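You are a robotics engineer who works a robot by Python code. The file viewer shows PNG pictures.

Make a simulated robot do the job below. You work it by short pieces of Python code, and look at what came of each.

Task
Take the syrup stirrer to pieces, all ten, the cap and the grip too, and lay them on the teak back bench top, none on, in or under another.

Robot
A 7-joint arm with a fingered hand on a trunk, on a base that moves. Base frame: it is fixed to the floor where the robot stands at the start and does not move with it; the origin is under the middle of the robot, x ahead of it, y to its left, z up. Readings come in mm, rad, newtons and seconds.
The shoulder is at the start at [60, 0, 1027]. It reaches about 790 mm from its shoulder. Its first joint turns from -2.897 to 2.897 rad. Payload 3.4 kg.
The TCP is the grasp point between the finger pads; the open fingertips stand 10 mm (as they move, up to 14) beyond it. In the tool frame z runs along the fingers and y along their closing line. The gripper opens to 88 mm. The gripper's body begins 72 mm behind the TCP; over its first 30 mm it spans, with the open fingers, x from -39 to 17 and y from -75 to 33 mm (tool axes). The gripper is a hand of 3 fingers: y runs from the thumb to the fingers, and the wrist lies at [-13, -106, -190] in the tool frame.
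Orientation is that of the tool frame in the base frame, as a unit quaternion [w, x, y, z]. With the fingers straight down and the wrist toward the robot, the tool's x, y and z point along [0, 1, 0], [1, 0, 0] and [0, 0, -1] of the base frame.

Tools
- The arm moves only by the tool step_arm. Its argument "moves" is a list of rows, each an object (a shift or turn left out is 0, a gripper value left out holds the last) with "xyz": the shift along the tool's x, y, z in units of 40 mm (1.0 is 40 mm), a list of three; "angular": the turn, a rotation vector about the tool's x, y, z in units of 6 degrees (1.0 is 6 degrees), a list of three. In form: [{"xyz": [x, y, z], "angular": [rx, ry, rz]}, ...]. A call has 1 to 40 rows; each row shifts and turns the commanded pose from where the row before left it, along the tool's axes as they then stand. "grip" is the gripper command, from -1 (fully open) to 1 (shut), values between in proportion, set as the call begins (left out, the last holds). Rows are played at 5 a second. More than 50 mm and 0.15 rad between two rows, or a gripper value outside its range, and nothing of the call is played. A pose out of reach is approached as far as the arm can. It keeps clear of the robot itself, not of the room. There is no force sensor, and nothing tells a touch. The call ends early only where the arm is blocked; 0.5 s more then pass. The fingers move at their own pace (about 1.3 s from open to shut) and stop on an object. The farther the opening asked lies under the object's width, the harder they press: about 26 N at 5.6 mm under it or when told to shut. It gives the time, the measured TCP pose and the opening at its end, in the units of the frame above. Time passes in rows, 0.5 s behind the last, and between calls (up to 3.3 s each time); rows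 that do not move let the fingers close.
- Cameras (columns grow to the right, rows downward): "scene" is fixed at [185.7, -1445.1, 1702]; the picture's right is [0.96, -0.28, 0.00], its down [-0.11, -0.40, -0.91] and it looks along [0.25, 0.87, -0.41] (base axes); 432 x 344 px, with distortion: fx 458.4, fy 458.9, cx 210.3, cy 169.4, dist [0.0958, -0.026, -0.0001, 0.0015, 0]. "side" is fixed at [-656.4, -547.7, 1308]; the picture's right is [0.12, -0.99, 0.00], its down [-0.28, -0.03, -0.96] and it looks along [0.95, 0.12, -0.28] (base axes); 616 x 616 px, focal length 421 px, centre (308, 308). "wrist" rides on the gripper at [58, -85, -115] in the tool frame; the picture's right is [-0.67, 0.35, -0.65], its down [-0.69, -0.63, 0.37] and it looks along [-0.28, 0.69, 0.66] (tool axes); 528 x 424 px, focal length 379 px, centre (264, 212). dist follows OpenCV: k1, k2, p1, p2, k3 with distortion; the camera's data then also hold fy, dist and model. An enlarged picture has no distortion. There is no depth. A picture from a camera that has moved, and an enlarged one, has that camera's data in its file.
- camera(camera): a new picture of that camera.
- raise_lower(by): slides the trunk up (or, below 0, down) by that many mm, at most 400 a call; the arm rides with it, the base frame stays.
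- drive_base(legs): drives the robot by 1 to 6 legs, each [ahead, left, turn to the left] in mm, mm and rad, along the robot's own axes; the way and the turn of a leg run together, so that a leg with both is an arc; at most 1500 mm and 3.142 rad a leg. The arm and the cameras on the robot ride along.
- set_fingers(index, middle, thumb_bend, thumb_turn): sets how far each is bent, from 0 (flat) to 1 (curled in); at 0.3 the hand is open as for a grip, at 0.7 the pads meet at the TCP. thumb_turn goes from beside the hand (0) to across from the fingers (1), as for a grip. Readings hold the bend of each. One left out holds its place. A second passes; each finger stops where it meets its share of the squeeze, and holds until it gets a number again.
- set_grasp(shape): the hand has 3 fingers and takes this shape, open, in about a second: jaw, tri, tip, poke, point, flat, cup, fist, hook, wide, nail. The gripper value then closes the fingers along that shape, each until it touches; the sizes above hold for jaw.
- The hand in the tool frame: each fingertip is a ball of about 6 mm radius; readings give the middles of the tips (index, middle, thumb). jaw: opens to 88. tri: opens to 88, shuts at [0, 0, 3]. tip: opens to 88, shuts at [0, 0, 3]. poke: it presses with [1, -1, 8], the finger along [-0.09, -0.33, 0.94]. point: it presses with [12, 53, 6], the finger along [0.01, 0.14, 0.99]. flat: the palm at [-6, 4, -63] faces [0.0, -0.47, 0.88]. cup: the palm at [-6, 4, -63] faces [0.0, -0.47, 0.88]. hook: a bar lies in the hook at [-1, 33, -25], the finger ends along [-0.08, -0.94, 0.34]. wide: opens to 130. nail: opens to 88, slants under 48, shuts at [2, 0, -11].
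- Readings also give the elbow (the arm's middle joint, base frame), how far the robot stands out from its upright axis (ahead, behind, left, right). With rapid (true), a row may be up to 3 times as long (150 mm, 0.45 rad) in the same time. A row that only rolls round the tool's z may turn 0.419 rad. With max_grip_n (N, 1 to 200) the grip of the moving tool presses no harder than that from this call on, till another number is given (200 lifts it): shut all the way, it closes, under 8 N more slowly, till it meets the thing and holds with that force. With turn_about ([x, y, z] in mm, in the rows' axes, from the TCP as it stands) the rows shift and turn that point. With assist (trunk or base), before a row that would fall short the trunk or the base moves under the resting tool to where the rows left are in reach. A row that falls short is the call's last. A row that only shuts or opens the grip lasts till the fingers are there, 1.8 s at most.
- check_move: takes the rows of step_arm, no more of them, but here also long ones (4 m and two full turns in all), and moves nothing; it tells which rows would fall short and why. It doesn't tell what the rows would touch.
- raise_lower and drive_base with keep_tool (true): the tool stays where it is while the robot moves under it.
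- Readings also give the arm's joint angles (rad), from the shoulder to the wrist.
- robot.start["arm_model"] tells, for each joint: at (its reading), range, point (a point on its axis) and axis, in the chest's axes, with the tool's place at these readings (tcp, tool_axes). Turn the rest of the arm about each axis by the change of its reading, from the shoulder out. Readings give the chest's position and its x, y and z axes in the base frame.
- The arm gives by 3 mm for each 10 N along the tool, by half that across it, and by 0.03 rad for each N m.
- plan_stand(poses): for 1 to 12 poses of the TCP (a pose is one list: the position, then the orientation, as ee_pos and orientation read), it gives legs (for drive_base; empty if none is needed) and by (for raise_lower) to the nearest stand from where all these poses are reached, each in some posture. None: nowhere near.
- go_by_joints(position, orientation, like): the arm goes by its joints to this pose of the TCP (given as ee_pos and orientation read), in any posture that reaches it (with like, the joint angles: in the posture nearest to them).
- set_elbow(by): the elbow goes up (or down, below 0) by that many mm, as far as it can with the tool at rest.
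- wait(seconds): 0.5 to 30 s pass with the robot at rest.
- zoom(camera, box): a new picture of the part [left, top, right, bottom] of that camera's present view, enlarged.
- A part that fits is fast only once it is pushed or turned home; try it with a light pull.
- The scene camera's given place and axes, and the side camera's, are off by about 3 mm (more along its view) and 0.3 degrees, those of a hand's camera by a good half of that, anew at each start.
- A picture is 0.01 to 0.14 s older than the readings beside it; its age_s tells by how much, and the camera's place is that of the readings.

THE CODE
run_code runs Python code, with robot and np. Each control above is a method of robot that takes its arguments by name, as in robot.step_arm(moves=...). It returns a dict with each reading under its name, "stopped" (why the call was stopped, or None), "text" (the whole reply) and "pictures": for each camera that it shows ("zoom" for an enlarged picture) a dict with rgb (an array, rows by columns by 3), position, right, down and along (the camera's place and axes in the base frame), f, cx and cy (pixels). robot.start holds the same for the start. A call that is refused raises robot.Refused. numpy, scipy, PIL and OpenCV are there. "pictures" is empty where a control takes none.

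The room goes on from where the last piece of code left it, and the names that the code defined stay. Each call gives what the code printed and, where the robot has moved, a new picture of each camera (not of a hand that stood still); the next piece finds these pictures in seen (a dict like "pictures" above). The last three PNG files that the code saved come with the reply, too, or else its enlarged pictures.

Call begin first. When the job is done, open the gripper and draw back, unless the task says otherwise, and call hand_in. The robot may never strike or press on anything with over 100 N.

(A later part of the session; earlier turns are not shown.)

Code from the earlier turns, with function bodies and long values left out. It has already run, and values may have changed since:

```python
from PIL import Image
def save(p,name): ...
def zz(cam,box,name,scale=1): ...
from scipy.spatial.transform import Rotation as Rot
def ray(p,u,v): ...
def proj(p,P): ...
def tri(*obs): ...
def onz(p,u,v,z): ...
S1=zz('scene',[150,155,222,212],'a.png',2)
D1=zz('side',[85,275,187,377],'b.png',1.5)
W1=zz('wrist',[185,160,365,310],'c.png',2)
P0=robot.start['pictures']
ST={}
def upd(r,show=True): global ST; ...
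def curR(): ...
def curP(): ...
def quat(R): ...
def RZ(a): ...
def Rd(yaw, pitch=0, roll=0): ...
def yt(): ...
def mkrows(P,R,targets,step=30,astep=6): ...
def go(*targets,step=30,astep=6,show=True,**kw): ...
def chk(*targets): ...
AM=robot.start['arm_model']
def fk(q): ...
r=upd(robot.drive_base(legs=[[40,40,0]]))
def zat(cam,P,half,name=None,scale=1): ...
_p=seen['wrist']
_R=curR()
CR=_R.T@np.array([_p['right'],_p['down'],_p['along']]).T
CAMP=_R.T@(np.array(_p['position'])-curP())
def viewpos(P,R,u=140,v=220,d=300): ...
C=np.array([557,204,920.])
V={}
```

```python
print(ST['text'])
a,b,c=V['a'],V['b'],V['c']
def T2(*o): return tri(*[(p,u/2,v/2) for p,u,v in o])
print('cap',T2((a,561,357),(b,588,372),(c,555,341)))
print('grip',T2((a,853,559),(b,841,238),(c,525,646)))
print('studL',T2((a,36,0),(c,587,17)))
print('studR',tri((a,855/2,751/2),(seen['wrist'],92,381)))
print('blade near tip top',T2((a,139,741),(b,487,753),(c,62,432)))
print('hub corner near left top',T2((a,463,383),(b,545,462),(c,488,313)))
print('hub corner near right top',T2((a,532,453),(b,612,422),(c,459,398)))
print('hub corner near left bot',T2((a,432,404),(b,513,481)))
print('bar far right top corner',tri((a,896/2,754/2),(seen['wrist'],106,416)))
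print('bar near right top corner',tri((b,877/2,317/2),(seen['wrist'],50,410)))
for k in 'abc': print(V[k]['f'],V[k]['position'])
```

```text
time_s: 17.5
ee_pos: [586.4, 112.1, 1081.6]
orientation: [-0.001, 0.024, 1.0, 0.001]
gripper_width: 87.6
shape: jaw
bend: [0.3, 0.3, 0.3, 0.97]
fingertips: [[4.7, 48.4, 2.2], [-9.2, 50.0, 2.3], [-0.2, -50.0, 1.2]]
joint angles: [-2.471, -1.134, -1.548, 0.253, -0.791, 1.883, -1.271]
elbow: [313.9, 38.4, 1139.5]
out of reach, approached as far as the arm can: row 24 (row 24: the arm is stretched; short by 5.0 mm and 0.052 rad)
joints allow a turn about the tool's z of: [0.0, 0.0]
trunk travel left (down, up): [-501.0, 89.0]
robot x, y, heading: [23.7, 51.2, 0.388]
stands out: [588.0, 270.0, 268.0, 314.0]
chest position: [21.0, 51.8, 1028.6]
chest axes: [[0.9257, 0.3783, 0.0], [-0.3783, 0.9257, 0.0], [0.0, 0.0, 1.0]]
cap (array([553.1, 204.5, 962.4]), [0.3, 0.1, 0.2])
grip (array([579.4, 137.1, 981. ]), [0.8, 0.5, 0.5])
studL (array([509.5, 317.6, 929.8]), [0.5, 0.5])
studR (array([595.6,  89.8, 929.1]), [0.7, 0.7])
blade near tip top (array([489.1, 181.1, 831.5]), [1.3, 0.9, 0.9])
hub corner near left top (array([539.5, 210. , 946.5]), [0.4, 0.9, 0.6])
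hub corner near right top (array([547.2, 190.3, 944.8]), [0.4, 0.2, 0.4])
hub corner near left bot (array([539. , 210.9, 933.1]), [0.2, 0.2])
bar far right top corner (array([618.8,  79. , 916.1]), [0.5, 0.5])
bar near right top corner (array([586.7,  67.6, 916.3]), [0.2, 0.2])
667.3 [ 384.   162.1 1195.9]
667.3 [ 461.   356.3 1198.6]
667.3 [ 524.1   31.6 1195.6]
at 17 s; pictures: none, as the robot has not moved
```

```python
def go(*targets,step=30,astep=6,show=True,**kw):
    rows=mkrows(curP(),curR(),targets,step,astep)
    for i in range(0,len(rows),40):
        r=upd(robot.step_arm(moves=rows[i:i+40],**kw),show=False)
        if r['stopped'] or 'out of reach' in r['text'] or 'blocked' in r['text']:
            print('!!STOP',r['text']);break
    upd(r,show);return r
def tips(): return [curP()+curR()@np.array(t) for t in ST['fingertips']]
from PIL import ImageDraw
def mark(p,pts,name,scale=2,rad=6):
    im=Image.fromarray(p['rgb']);im=im.resize((int(im.width*scale),int(im.height*scale)),Image.LANCZOS)
    d=ImageDraw.Draw(im)
    for P in pts:
        u,v=proj(p,P)*scale; z=(np.array(P)-p['position'])@p['along'];r=rad*p['f']/z*scale
        d.ellipse([u-r,v-r,u+r,v+r],outline=(0,255,255));d.line([u-3,v,u+3,v],fill=(255,255,0));d.line([u,v-3,u,v+3],fill=(255,255,0))
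    im.save(name)
GRIP=np.array([579.4,137.1,981.]);CAP=np.array([553.1,204.5,962.4])
go(([560,137,1070],Rd(22)),([579.4,137.1,1020],Rd(22)))
T=tips();print(T)
ps=zat('scene',GRIP+[0,0,20],36);mark(ps,T+[GRIP,CAP],'a.png',2)
pd=zat('side',GRIP+[0,0,20],40);mark(pd,T+[GRIP,CAP],'b.png',1.5)
pw=robot.camera(camera='wrist')['pictures']['wrist'];mark(pw,T+[GRIP,CAP],'c.png',2)
```

```text
t 20.6 pos [578.8, 138.8, 1018.2] yaw/tilt (22.0, 0.1) w 87.5 stop None
[array([ 621.91240724,  161.29826822, 1016.04633584]), array([ 628.6064926 ,  149.0115448 , 1015.97117792]), array([ 532.52302268,  119.87000039, 1016.9444186 ])]
at 21 s; pictures: scene, wrist, side, a.png, b.png, c.png
```

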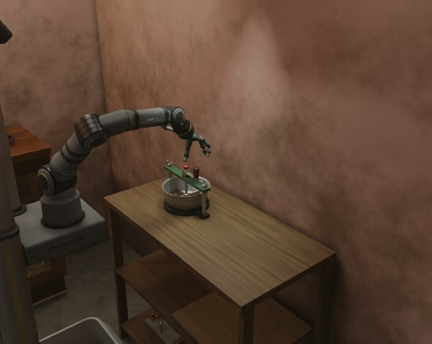

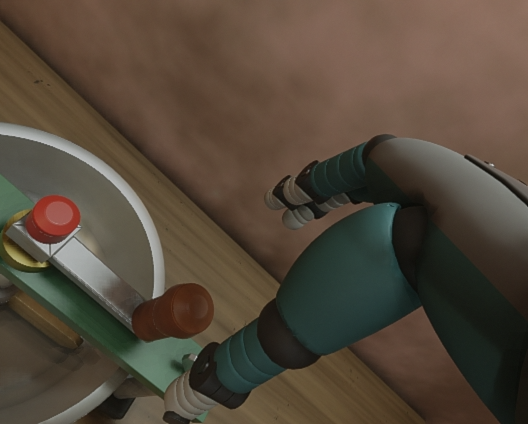

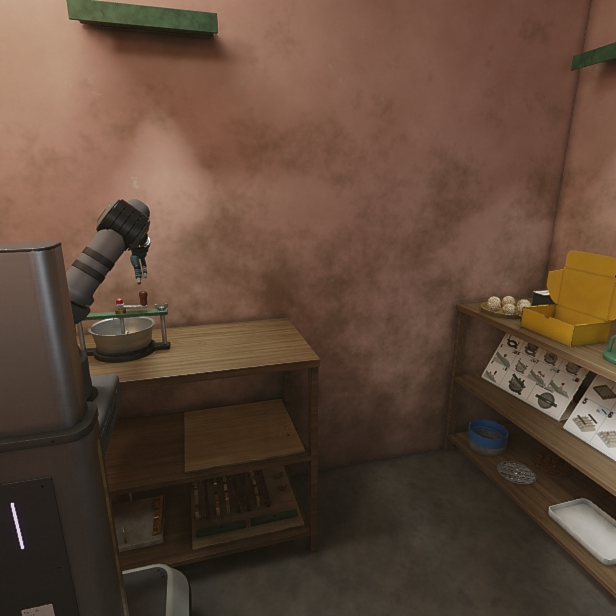

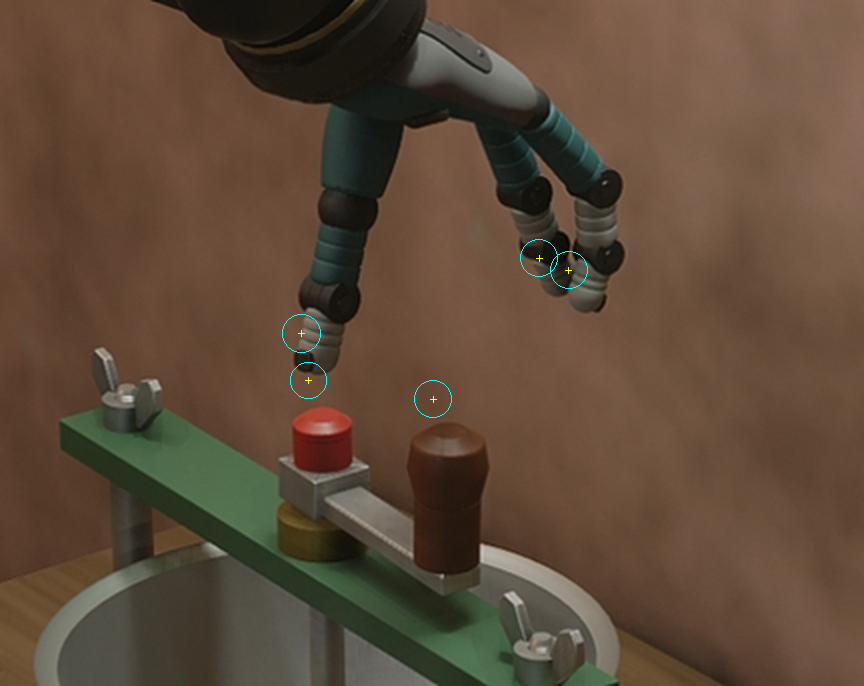

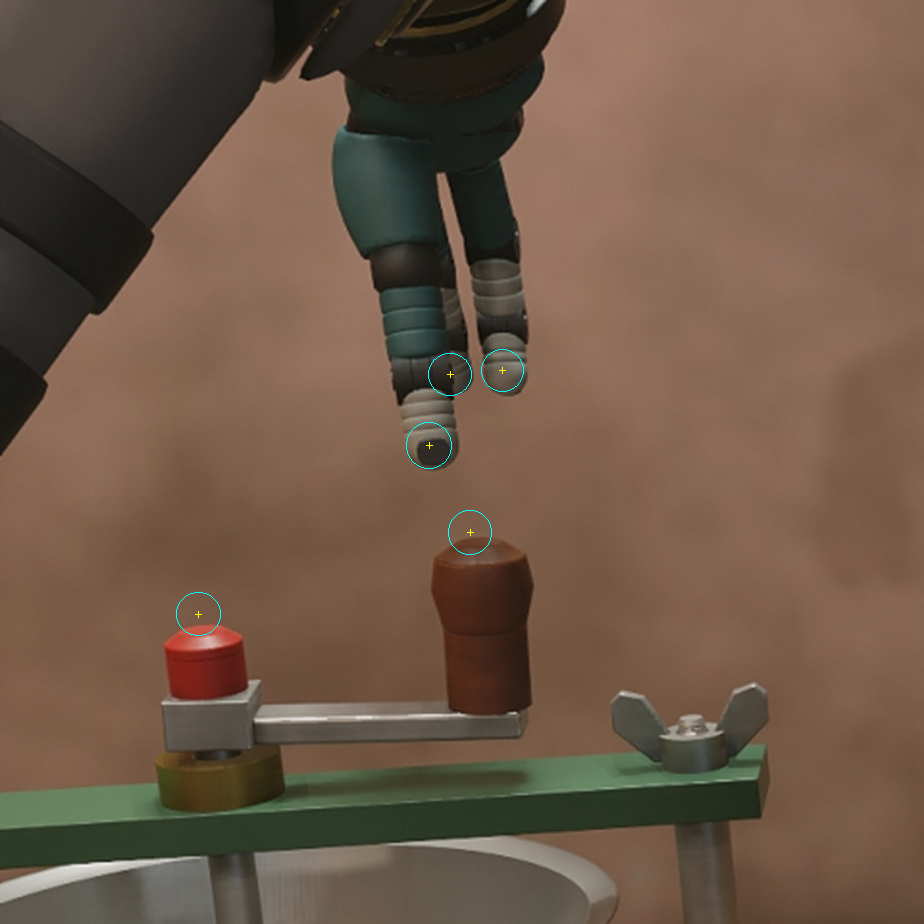

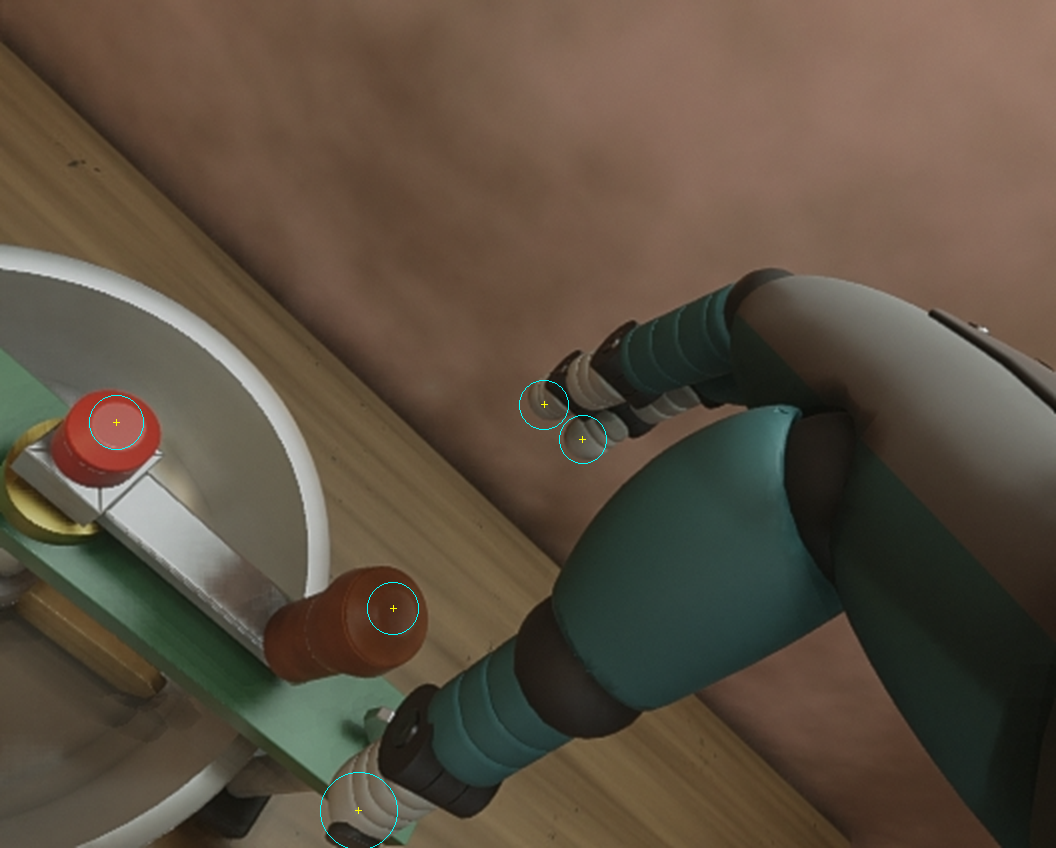

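```python
from scipy.optimize import least_squares
def corr(p,x):
    M=np.array([p['right'],p['down'],p['along']]).T
    q=dict(p);M2=M@Rot.from_rotvec(x[:3]).as_matrix()
    q['right'],q['down'],q['along']=M2.T;q['position']=np.array(p['position'])+M@x[3:6];return q
wc=V['c'].copy()
OBS=[] # cam,pic,name,u,v,sigma(mm)
def ob(cam,p,sc,sig=0.6,**kw):
    for k,(u,v) in kw.items(): OBS.append((cam,p,k,u/sc,v/sc,sig))
ob('scene',S1,2,cap=(426,127),grip=(552,143),sR=(646,350),sL=(230,100),bRn=(634,424),bRf=(723,394),bLn=(164,133),hnr=(420,198),hnl=(384,172))
ob('side',D1,1.5,cap=(309,213),grip=(527,145),sR=(693,283),bRn=(746,332),bRf=(750,305),hnr=(346,270),hnl=(277,269))
ob('wrist',W1,2,1.0,cap=(886,329),sL=(450,178),bLn=(351,227))
ob('wrist',a,2,cap=(561,357),grip=(853,559),sR=(855,751),hnl=(463,383),hnr=(532,453),bRf=(896,754))
ob('wrist',b,2,cap=(588,372),grip=(841,238),hnl=(545,462),hnr=(612,422),bRn=(877,317))
ob('wrist',c,2,cap=(555,341),grip=(525,646),sL=(587,17),hnl=(488,313),hnr=(459,398))
ob('wrist',pw,2,cap=(117,422),grip=(397,606),t0=(550,397),t1=(583,436))
ob('scene',ps,2,t0=(558,279),t1=(588,294),t2=(318,355))
ob('side',pd,1.5,t1=(505,373),t2=(432,446))
KN={'t0':T[0],'t1':T[1],'t2':T[2]}
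names=sorted({o[2] for o in OBS}-set(KN))
cams=['scene','side','wrist']
def res(x):
    out=[]
    for cam,p,k,u,v,sig in OBS:
        i=cams.index(cam);q=corr(p,x[6*i:6*i+6])
        P=KN[k] if k in KN else x[18+3*names.index(k):21+3*names.index(k)]
        z=(P-q['position'])@q['along']
        out+=list((proj(q,P)-[u,v])*z/q['f']/sig)
    for i,s in enumerate((1,1,.55)):
        out+=list(x[6*i:6*i+3]/(0.0052*s))+list(x[6*i+3:6*i+6]/(3*s))
    return np.array(out)
x0=np.r_[np.zeros(18),np.tile([557,200,930.],len(names))]
sol=least_squares(res,x0,loss='soft_l1');X=sol.x
np.set_printoptions(suppress=True,precision=2)
for i,cn in enumerate(cams): print(cn,np.degrees(X[6*i:6*i+3]),X[6*i+3:6*i+6])
PT={k:X[18+3*i:21+3*i] for i,k in enumerate(names)}
for k in PT: print(k,PT[k])
rr=res(X)
for j,o in enumerate(OBS):
    if np.abs(rr[2*j:2*j+2]).max()>1.5: print(o[0],o[2],rr[2*j:2*j+2]*o[5])
CC={cn:X[6*i:6*i+6] for i,cn in enumerate(cams)}
```

```text
scene [ 0.23 -0.1  -0.21] [-1.49 -0.22  1.03]
side [ 0.09 -0.02 -0.17] [-0.17  0.22 -0.11]
wrist [-0.03 -0.06 -0.01] [-0.83  1.51 -3.29]
bLn [485.38 330.98 910.02]
bRf [619.32  76.45 910.81]
bRn [587.28  64.19 910.4 ]
cap [552.85 204.63 958.21]
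grip [579.25 135.47 978.5 ]
hnl [539.19 210.1  941.65]
hnr [547.   189.79 939.82]
sL [508.2  321.33 924.14]
sR [597.1   87.52 924.45]
wrist grip [ 1.62 -0.16]
wrist cap [1.22 0.04]
scene t0 [-1.34  0.64]
scene t1 [-1.43 -0.36]
at 21 s; pictures: none, as the robot has not moved
```

```python
_zat=zat
def zat(cam,P,half,name=None,scale=1): return corr(_zat(cam,P,half,name,scale),CC[cam])
def pic(cam): return corr(robot.camera(camera=cam)['pictures'][cam],CC[cam])
def G(w): return float(np.clip(1-w/44.,-1,1))
def grip(w,n=None,show=True):
    kw={} if n is None else {'max_grip_n':n}
    r=upd(robot.step_arm(moves=[{'xyz':[0,0,0]}],grip=G(w),**kw),show)
    if show: print('tips',r['fingertips'],'bend',r['bend'])
    return r
def look(P,hs=30,hd=36,pts=[],wr=110):
    global LS,LD,LW
    LS=zat('scene',P,hs);mark(LS,pts,'a.png',2,rad=1)
    LD=zat('side',P,hd);mark(LD,pts,'b.png',1.3,rad=1)
    LW=zat('wrist',P,wr);mark(LW,pts,'c.png',1.6,rad=1)
C0=np.array([552.7,204.4,0]);YAW=20.8
N=RZ(YAW)[:,0];TT=RZ(YAW)[:,1]
def B(d,s,z): return C0+d*N+s*TT+np.array([0,0,z])
def iB(P): P=np.array(P);return np.array([(P-C0)@N,(P-C0)@TT,P[2]]).round(1)
GRIP=PT['grip'].copy();CAP=PT['cap'].copy()
print(iB(GRIP))
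for z in (775,780): print([iB(onz(corr(P0['scene'],CC['scene']),u,v,z)) for u,v in ((104,198),(241,305),(335,253))])
print(tri((corr(P0['scene'],CC['scene']),241,305),(corr(P0['side'],CC['side']),319,359)))
grip(56)
R=Rd(YAW);off=R@np.array([1.5,0,0])
go((GRIP+off+[0,0,25],R))
go((GRIP+off+[0,0,-24],R),step=12)
look(GRIP-[0,0,15])
```

```text
[  0.3 -73.9 978.5]
[array([-246.1,  267. ,  775. ]), array([-208.7, -598.7,  775. ]), array([ 227.1, -588.2,  775. ])]
[array([-249.9,  258. ,  780. ]), array([-212.6, -603.1,  780. ]), array([ 220.8, -592.6,  780. ])]
(array([ 568.3, -434.3,  779.3]), [0.1, 0.1])
t 22.4 pos [578.9, 138.6, 1018.3] yaw/tilt (22.0, 0.1) w 56.6 stop None
tips [[5.2, 33.3, 3.6], [-9.1, 33.8, 3.2], [-0.5, -34.0, 3.5]] bend [0.45, 0.45, 0.45, 0.99]
t 23.2 pos [579.4, 136.2, 1007.0] yaw/tilt (20.8, 0.2) w 56.6 stop None
t 24.8 pos [578.3, 136.6, 952.2] yaw/tilt (20.5, 0.2) w 56.6 stop None
at 25 s; pictures: scene, wrist, side, a.png, b.png, c.png
```

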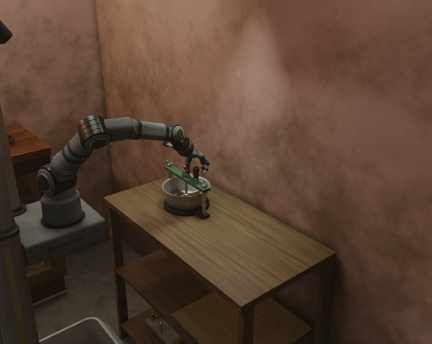

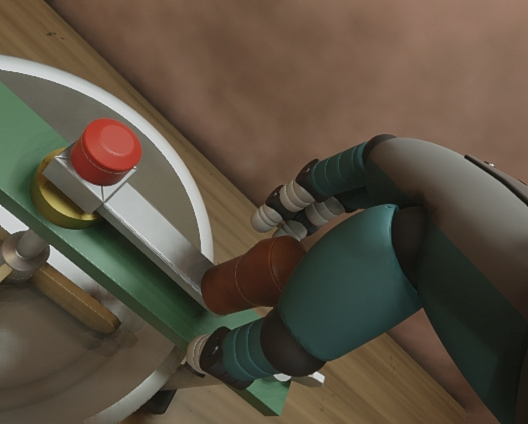

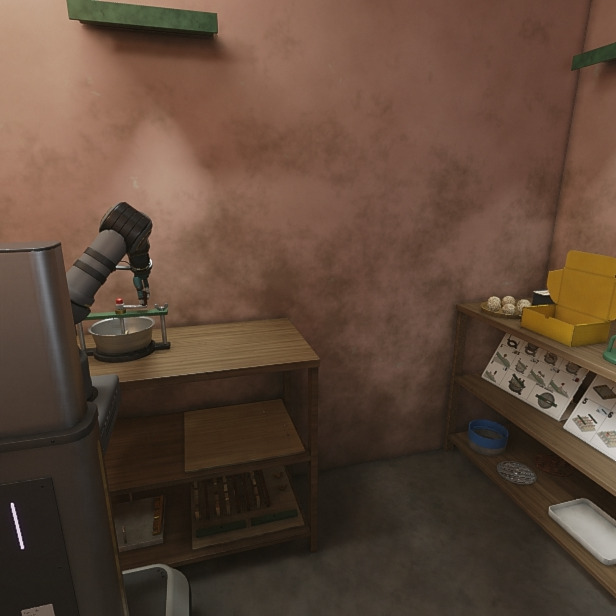

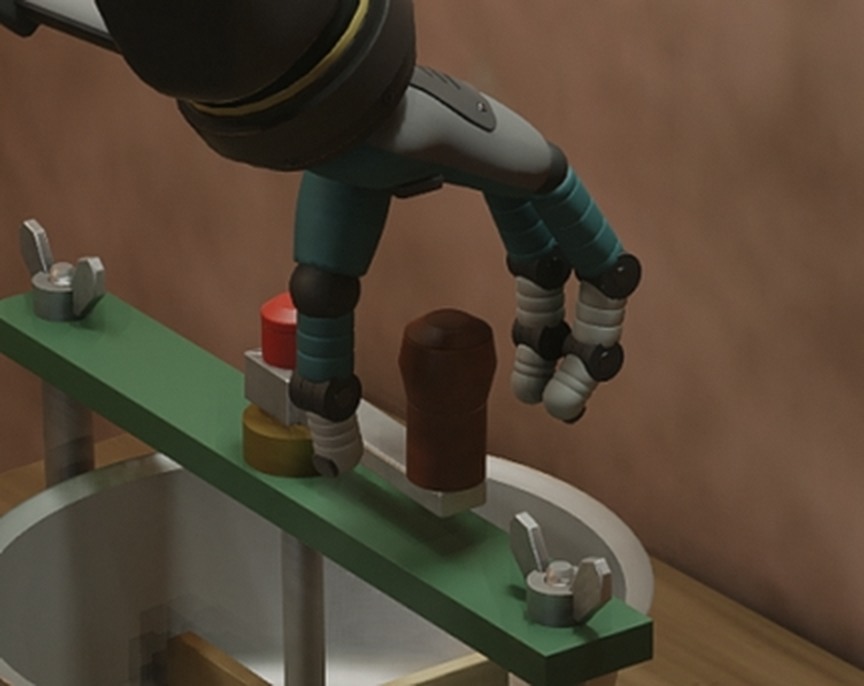

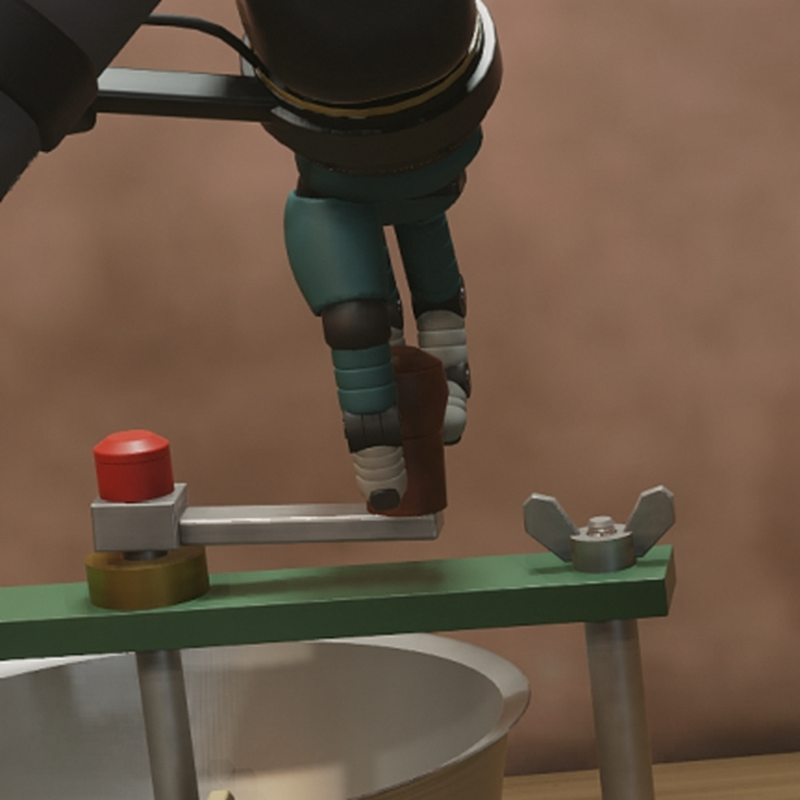

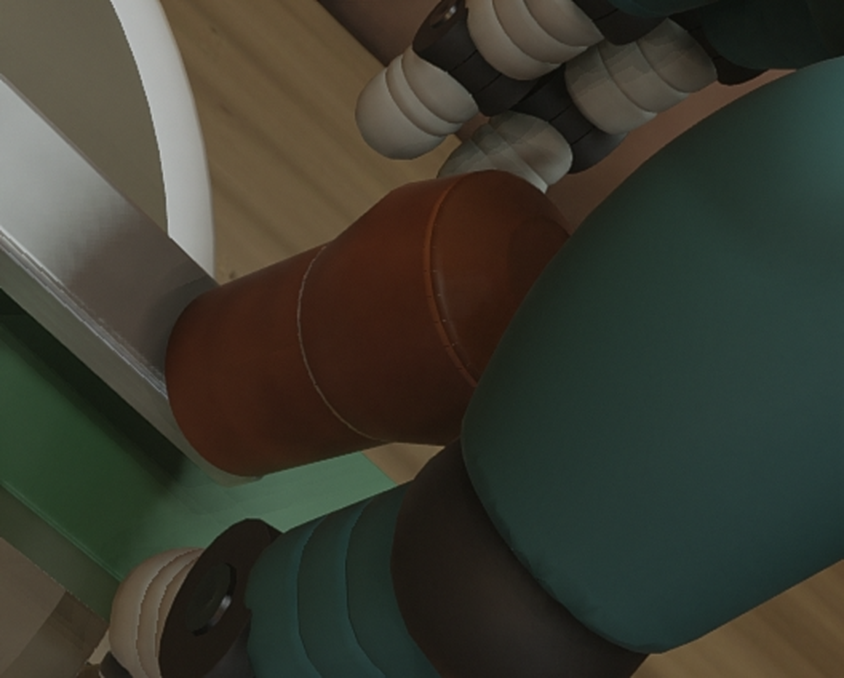

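```python
upd(robot.wait(seconds=0.5))
r=grip(0,20)
P=curP()
go((P+[0,0,8],None),step=2)
print(ST['text'])
look(GRIP-[0,0,25],hs=36,hd=45)
```

```text
t 25.3 pos [578.3, 136.6, 952.3] yaw/tilt (20.6, 0.2) w 56.6 stop None
t 27.5 pos [578.1, 137.1, 952.1] yaw/tilt (20.6, 0.2) w 12.5 stop None
tips [[8.9, 8.0, 3.6], [-10.4, 11.7, 2.9], [0.4, -14.1, 2.3]] bend [0.69, 0.64, 0.62, 1.0]
t 29.0 pos [578.1, 139.8, 957.9] yaw/tilt (21.0, 0.1) w 7.4 stop None
time_s: 29.0
ee_pos: [578.1, 139.8, 957.9]
orientation: [0.001, 0.566, 0.824, 0.0]
gripper_width: 7.4
shape: jaw
bend: [0.72, 0.63, 0.64, 1.0]
fingertips: [[7.8, 2.0, 2.6], [-12.4, 13.2, 3.6], [0.8, -11.8, 2.1]]
joint angles: [-1.838, -0.707, -1.866, 1.731, -0.885, 0.627, 0.276]
elbow: [212.0, -47.2, 1218.3]
joints allow a turn about the tool's z of: [2.269, -1.571]
trunk travel left (down, up): [-501.0, 89.0]
robot x, y, heading: [23.7, 51.2, 0.388]
stands out: [593.0, 270.0, 268.0, 277.0]
chest position: [21.7, 50.5, 1026.9]
chest axes: [[0.9256, 0.3784, 0.0001], [-0.3784, 0.9256, -0.0009], [-0.0004, 0.0007, 1.0]]
at 29 s; pictures: scene, wrist, side, a.png, b.png, c.png
```

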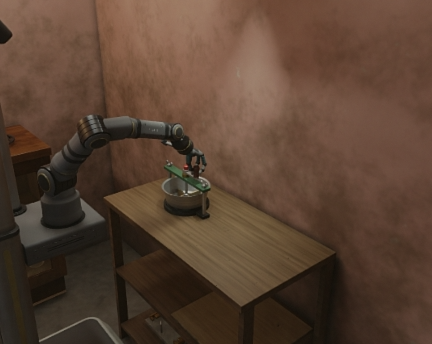

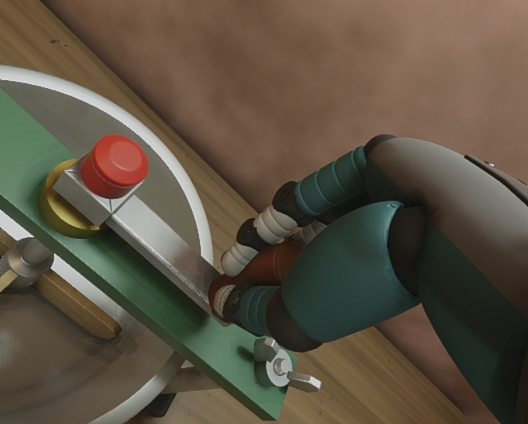

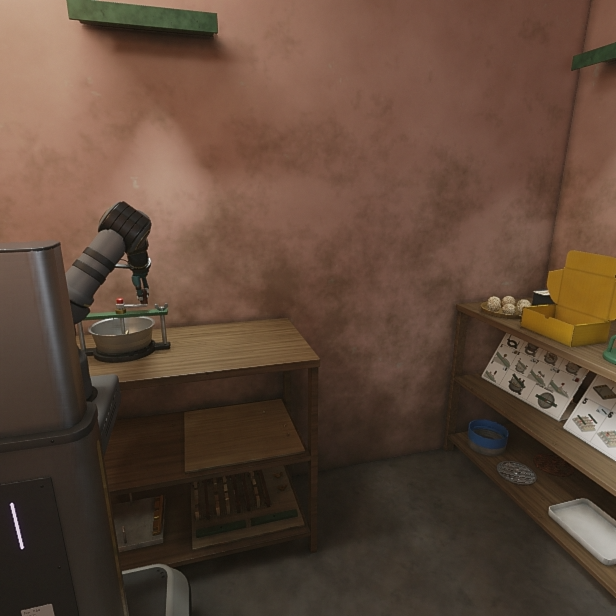

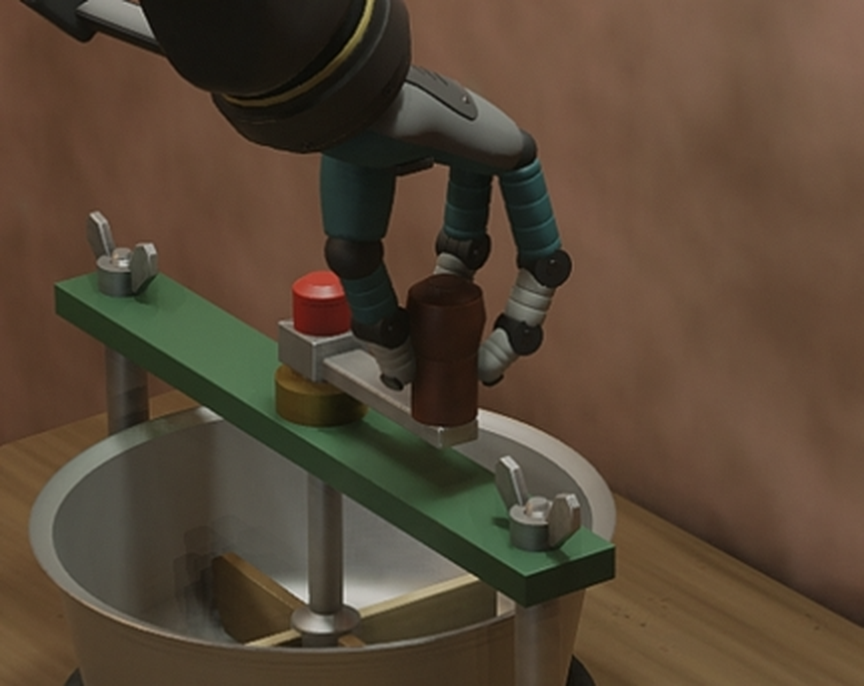

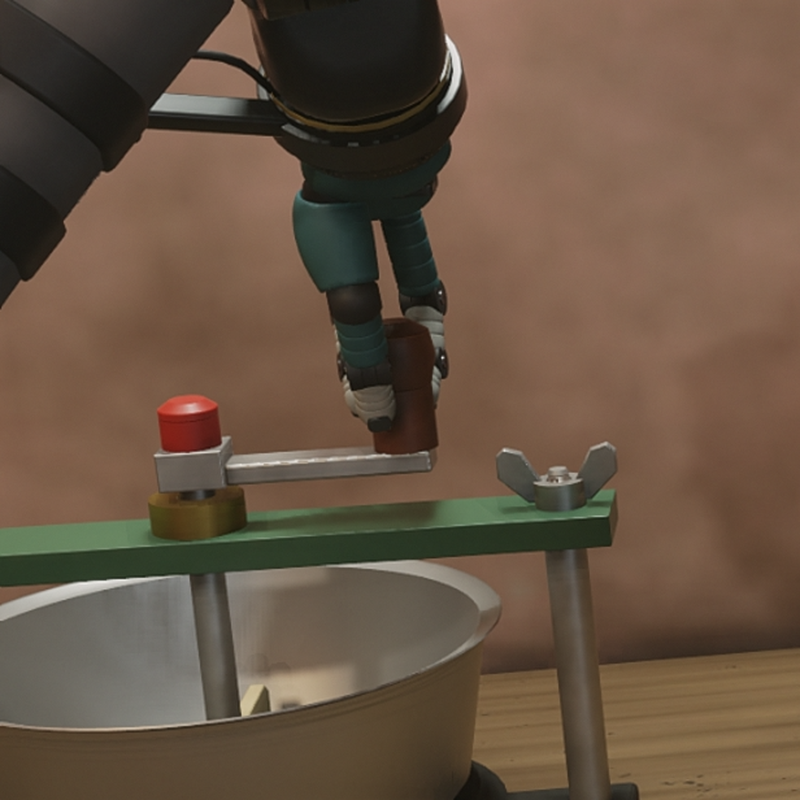

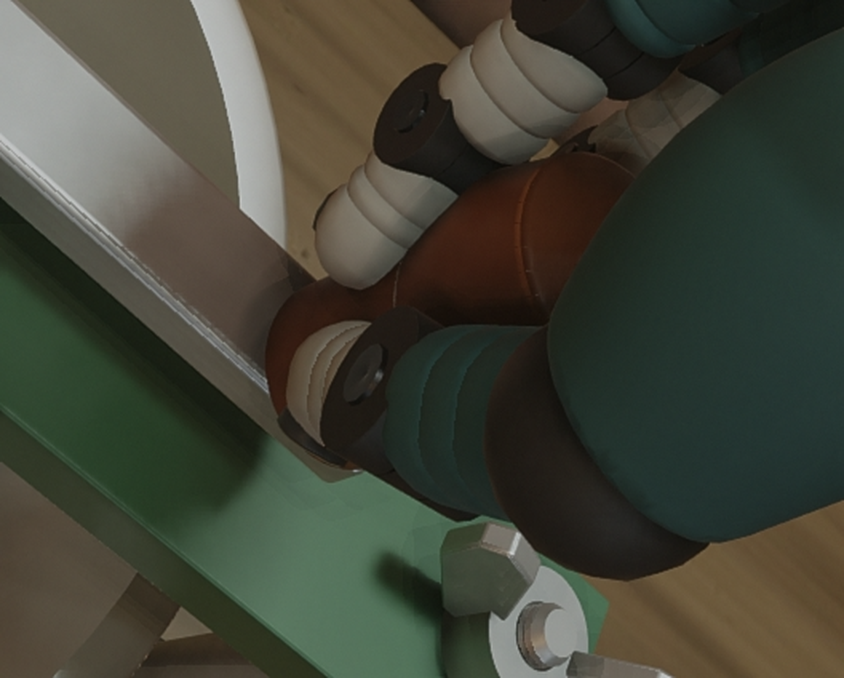

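```python
go((curP()+[0,0,-4],None),step=2)
grip(56)
go((curP()+[0,0,70],None),step=15)
for sh in ('jaw','tri','tip','nail'):
    upd(robot.set_grasp(shape=sh),False);print(sh,ST['fingertips'])
    for w in (40,25,15,5):
        grip(w,show=False);print('  ',w,ST['gripper_width'],ST['fingertips'])
        if w==15 and sh!='jaw': 
            p=zat('scene',curP()+[0,0,30],26);mark(p,[],{'tri':'a','tip':'b','nail':'c'}[sh]+'.png',1.6)
print(curP())
```

```text
t 29.9 pos [578.0, 142.0, 956.4] yaw/tilt (20.8, 0.2) w 5.5 stop None
t 32.1 pos [578.1, 137.5, 956.9] yaw/tilt (20.8, 0.1) w 57.6 stop None
tips [[4.8, 34.6, 4.7], [-9.7, 33.3, 2.5], [-0.8, -34.5, 2.3]] bend [0.44, 0.44, 0.44, 1.0]
t 33.5 pos [577.9, 136.9, 1026.9] yaw/tilt (20.8, 0.3) w 57.6 stop None
jaw [[4.5, 48.8, 3.3], [-9.1, 50.3, 2.3], [0.5, -50.0, 1.1]]
   40 35.2 [[4.6, 21.8, 3.1], [-8.4, 25.4, 3.8], [0.6, -20.2, 1.5]]
   25 22.6 [[4.4, 18.1, 4.1], [-8.7, 17.5, 4.1], [-0.4, -19.0, 3.3]]
   15 14.6 [[5.5, 11.9, 3.2], [-8.8, 12.8, 2.7], [-0.4, -11.7, 1.6]]
   5 5.9 [[5.1, 9.1, 2.7], [-8.9, 8.1, 3.5], [0.1, -8.0, 2.0]]
tri [[7.5, 47.7, 2.6], [-6.2, 47.7, 4.3], [-0.3, -49.5, 2.1]]
   40 39.0 [[7.4, 25.5, 3.1], [-8.0, 24.4, 3.7], [0.4, -25.9, 2.1]]
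   25 23.9 [[6.2, 18.3, 3.1], [-8.1, 18.8, 2.9], [-0.1, -17.4, 1.8]]
   15 14.1 [[7.4, 12.6, 2.8], [-6.4, 13.5, 4.1], [1.2, -14.4, 3.0]]
   5 6.3 [[7.2, 7.0, 2.5], [-8.1, 5.9, 2.2], [1.8, -5.0, 1.0]]
tip [[0.5, 48.7, 2.4], [-8.1, -3.8, -37.7], [0.3, -48.0, 1.8]]
   40 40.0 [[0.2, 26.3, 3.3], [-7.6, -2.7, -39.1], [0.4, -26.7, 2.3]]
   25 23.4 [[0.5, 14.9, 2.9], [-6.9, -3.3, -40.1], [0.7, -14.6, 1.1]]
   15 13.2 [[1.5, 11.9, 2.7], [-7.4, -3.1, -38.5], [0.5, -11.7, 1.8]]
   5 5.1 [[1.0, 8.3, 3.4], [-7.0, -2.8, -40.0], [0.0, -6.3, 1.5]]
nail [[-0.1, 48.1, 2.5], [-7.0, -2.8, -40.0], [1.5, -47.5, 1.6]]
   40 40.9 [[0.6, 26.0, -10.6], [-7.0, -2.8, -40.0], [0.9, -28.1, -11.7]]
   25 25.8 [[1.5, 17.5, -11.0], [-6.9, -3.3, -39.3], [1.1, -18.5, -11.0]]
   15 16.0 [[2.5, 12.9, -10.9], [-6.4, -3.0, -40.5], [1.7, -15.1, -10.7]]
   5 5.0 [[2.7, 9.0, -11.1], [-6.7, -3.7, -40.6], [2.8, -8.3, -12.2]]
[ 577.8  136.9 1026.7]
at 57 s; pictures: scene, wrist, side, a.png, b.png, c.png
```

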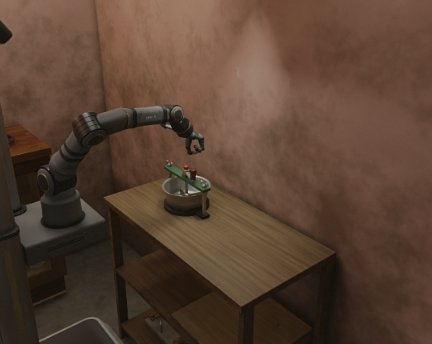

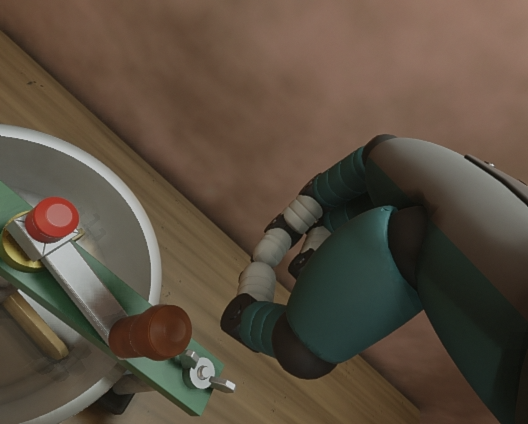

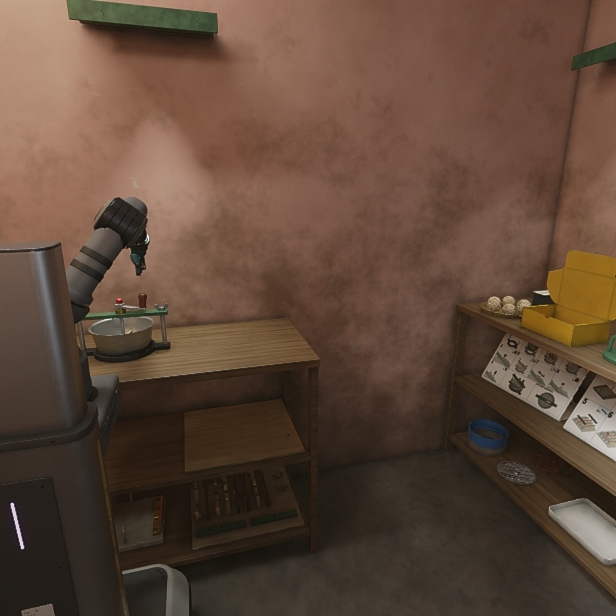

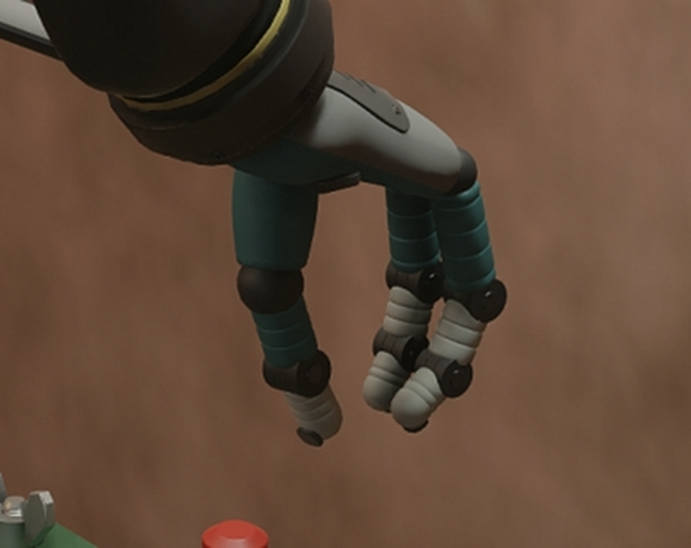

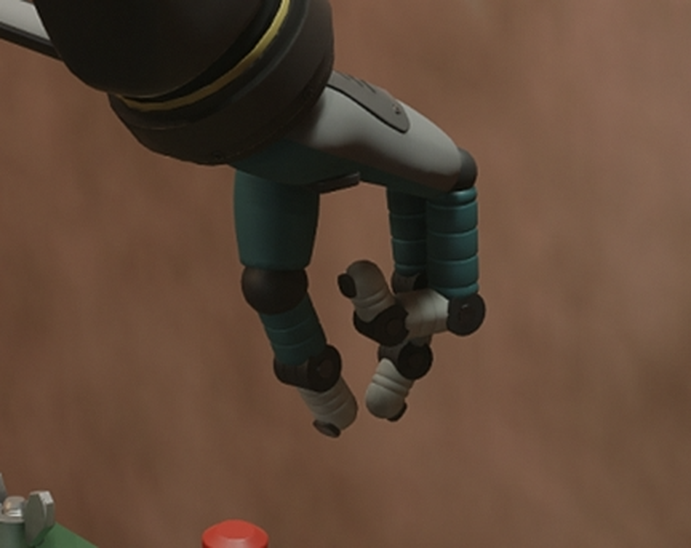

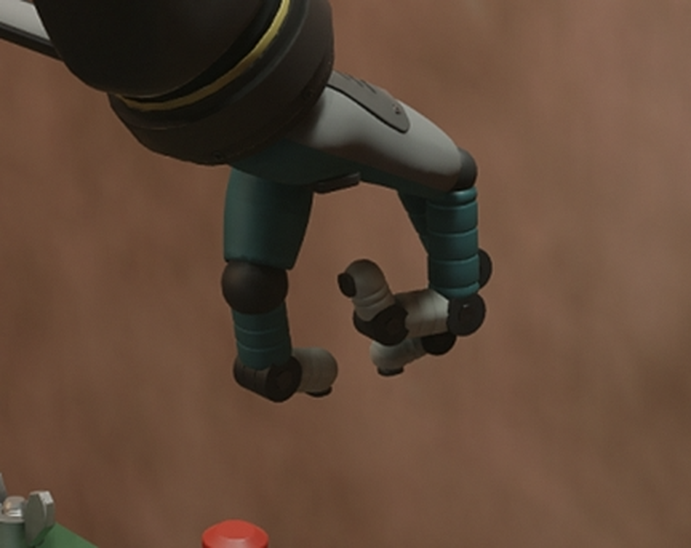

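```python
upd(robot.set_grasp(shape='tri'));grip(56)
look(GRIP+[-8,-3,-10],hs=30,hd=36,wr=80)
```

```text
t 58.4 pos [577.8, 136.9, 1026.7] yaw/tilt (20.8, 0.1) w 80.1 stop None
t 59.8 pos [577.8, 136.9, 1026.7] yaw/tilt (20.8, 0.1) w 56.8 stop None
tips [[6.8, 32.3, 4.3], [-6.8, 32.8, 2.6], [-0.3, -34.1, 2.7]] bend [0.45, 0.45, 0.44, 0.99]
at 60 s; pictures: scene, wrist, side, a.png, b.png, c.png
```

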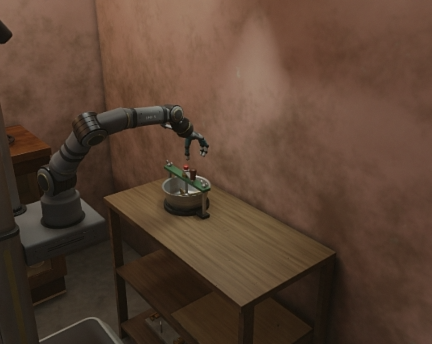

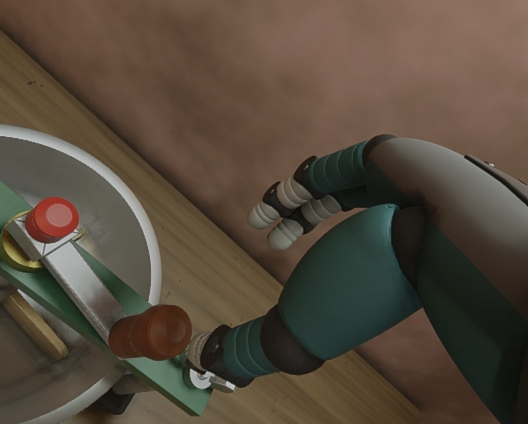

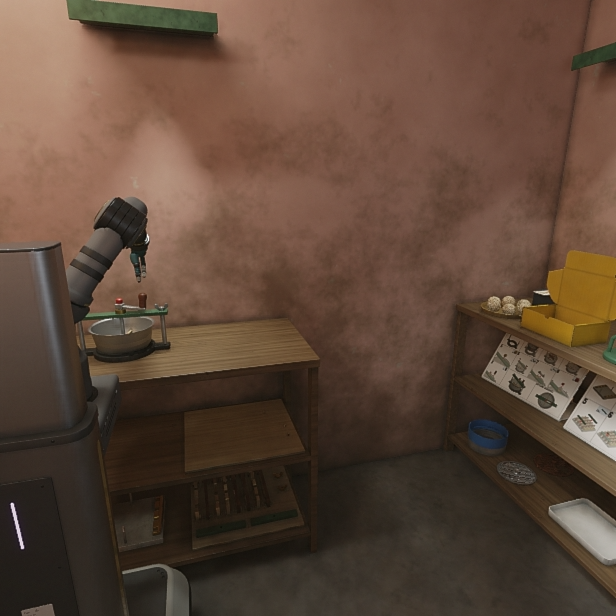

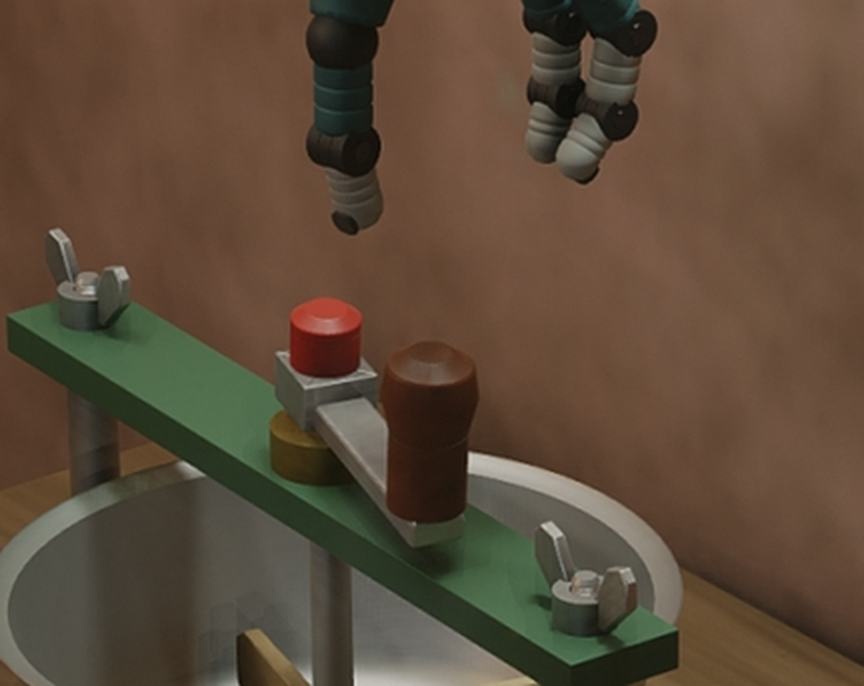

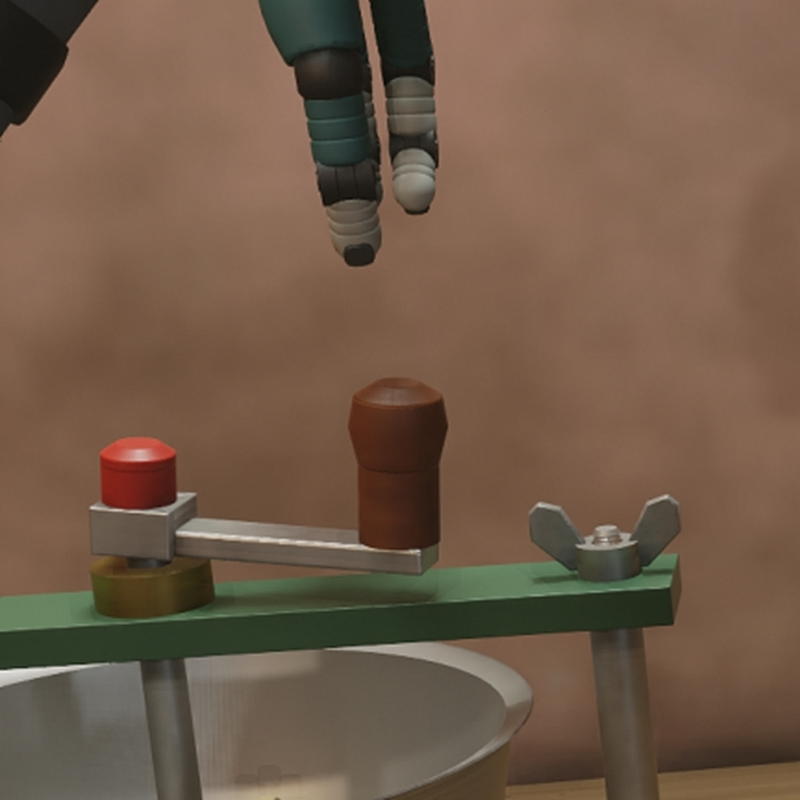

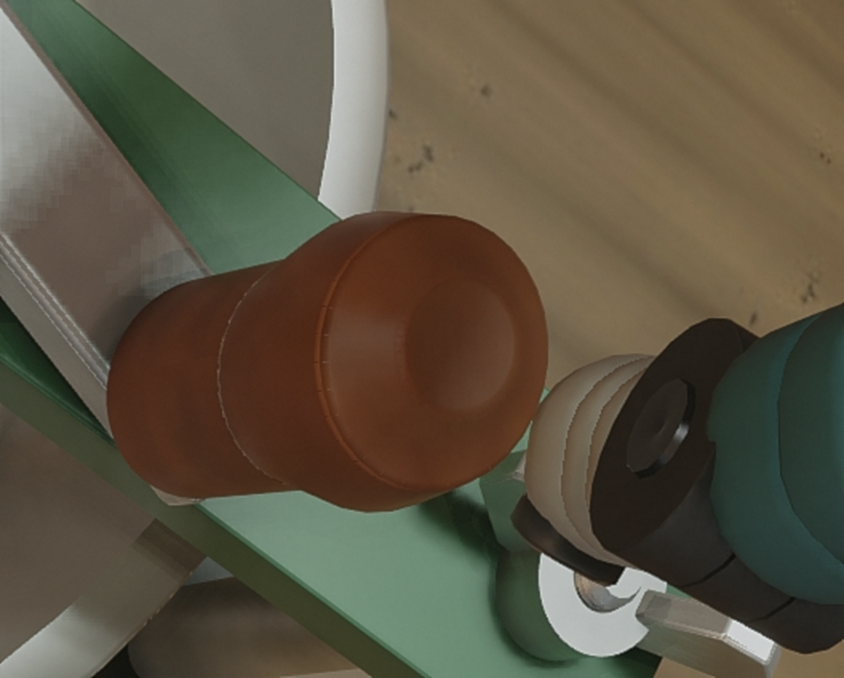

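```python
def T3(s=None,d=None,w=None):
    o=[]
    if s: o.append((LS,s[0]/2,s[1]/2))
    if d: o.append((LD,d[0]/1.3,d[1]/1.3))
    if w: o.append((LW,w[0]/1.6,w[1]/1.6))
    return tri(*o)
g,e=T3((432,351),(398,382),(460,345));print(g,e,iB(g))
print('cap',T3((326,307),(138,442)))
print('neck',T3((428,433),(398,460)))
print('bottom',T3((427,505),(399,539)))
def fine(P,R,tol=0.8,n=3):
    for i in range(n):
        e=np.array(P)-curP();ea=np.degrees(np.linalg.norm(Rot.from_matrix(curR().T@R).as_rotvec()))
        if np.linalg.norm(e)<tol and ea<0.7: break
        go((P,R),show=False)
    print('fine',curP(),curP()-P,yt())
R=Rd(YAW-12)
go((g+[0,0,25],R));fine(g+[0,0,25],R)
go((g+[0,0,-22],R),step=12);fine(g+[0,0,-22],R)
grip(28)
look(g-[0,0,20])
```

```text
[566.6 130.5 975.6] [0.3, 0.3, 0.5] [-13.2 -74.  975.6]
cap (array([554. , 204.7, 958.4]), [0.1, 0.1])
neck (array([565.2, 132.2, 951.6]), [1.1, 1.1])
bottom (array([565.3, 134.9, 928.3]), [0.6, 0.6])
t 60.8 pos [566.5, 130.3, 1000.5] yaw/tilt (8.8, 0.1) w 57.0 stop None
fine [ 566.5  130.3 1000.5] [-0.1 -0.2 -0.1] (8.8, 0.1)
t 62.3 pos [565.6, 130.9, 953.9] yaw/tilt (8.8, 0.4) w 57.6 stop None
fine [566.  130.6 952.8] [-0.6  0.1 -0.8] (8.8, 0.0)
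t 65.3 pos [566.0, 130.6, 952.8] yaw/tilt (8.8, 0.0) w 26.5 stop None
tips [[7.3, 19.2, 2.7], [-6.5, 18.1, 3.2], [-0.1, -19.1, 4.1]] bend [0.58, 0.59, 0.58, 1.0]
at 65 s; pictures: scene, wrist, side, a.png, b.png, c.png
```

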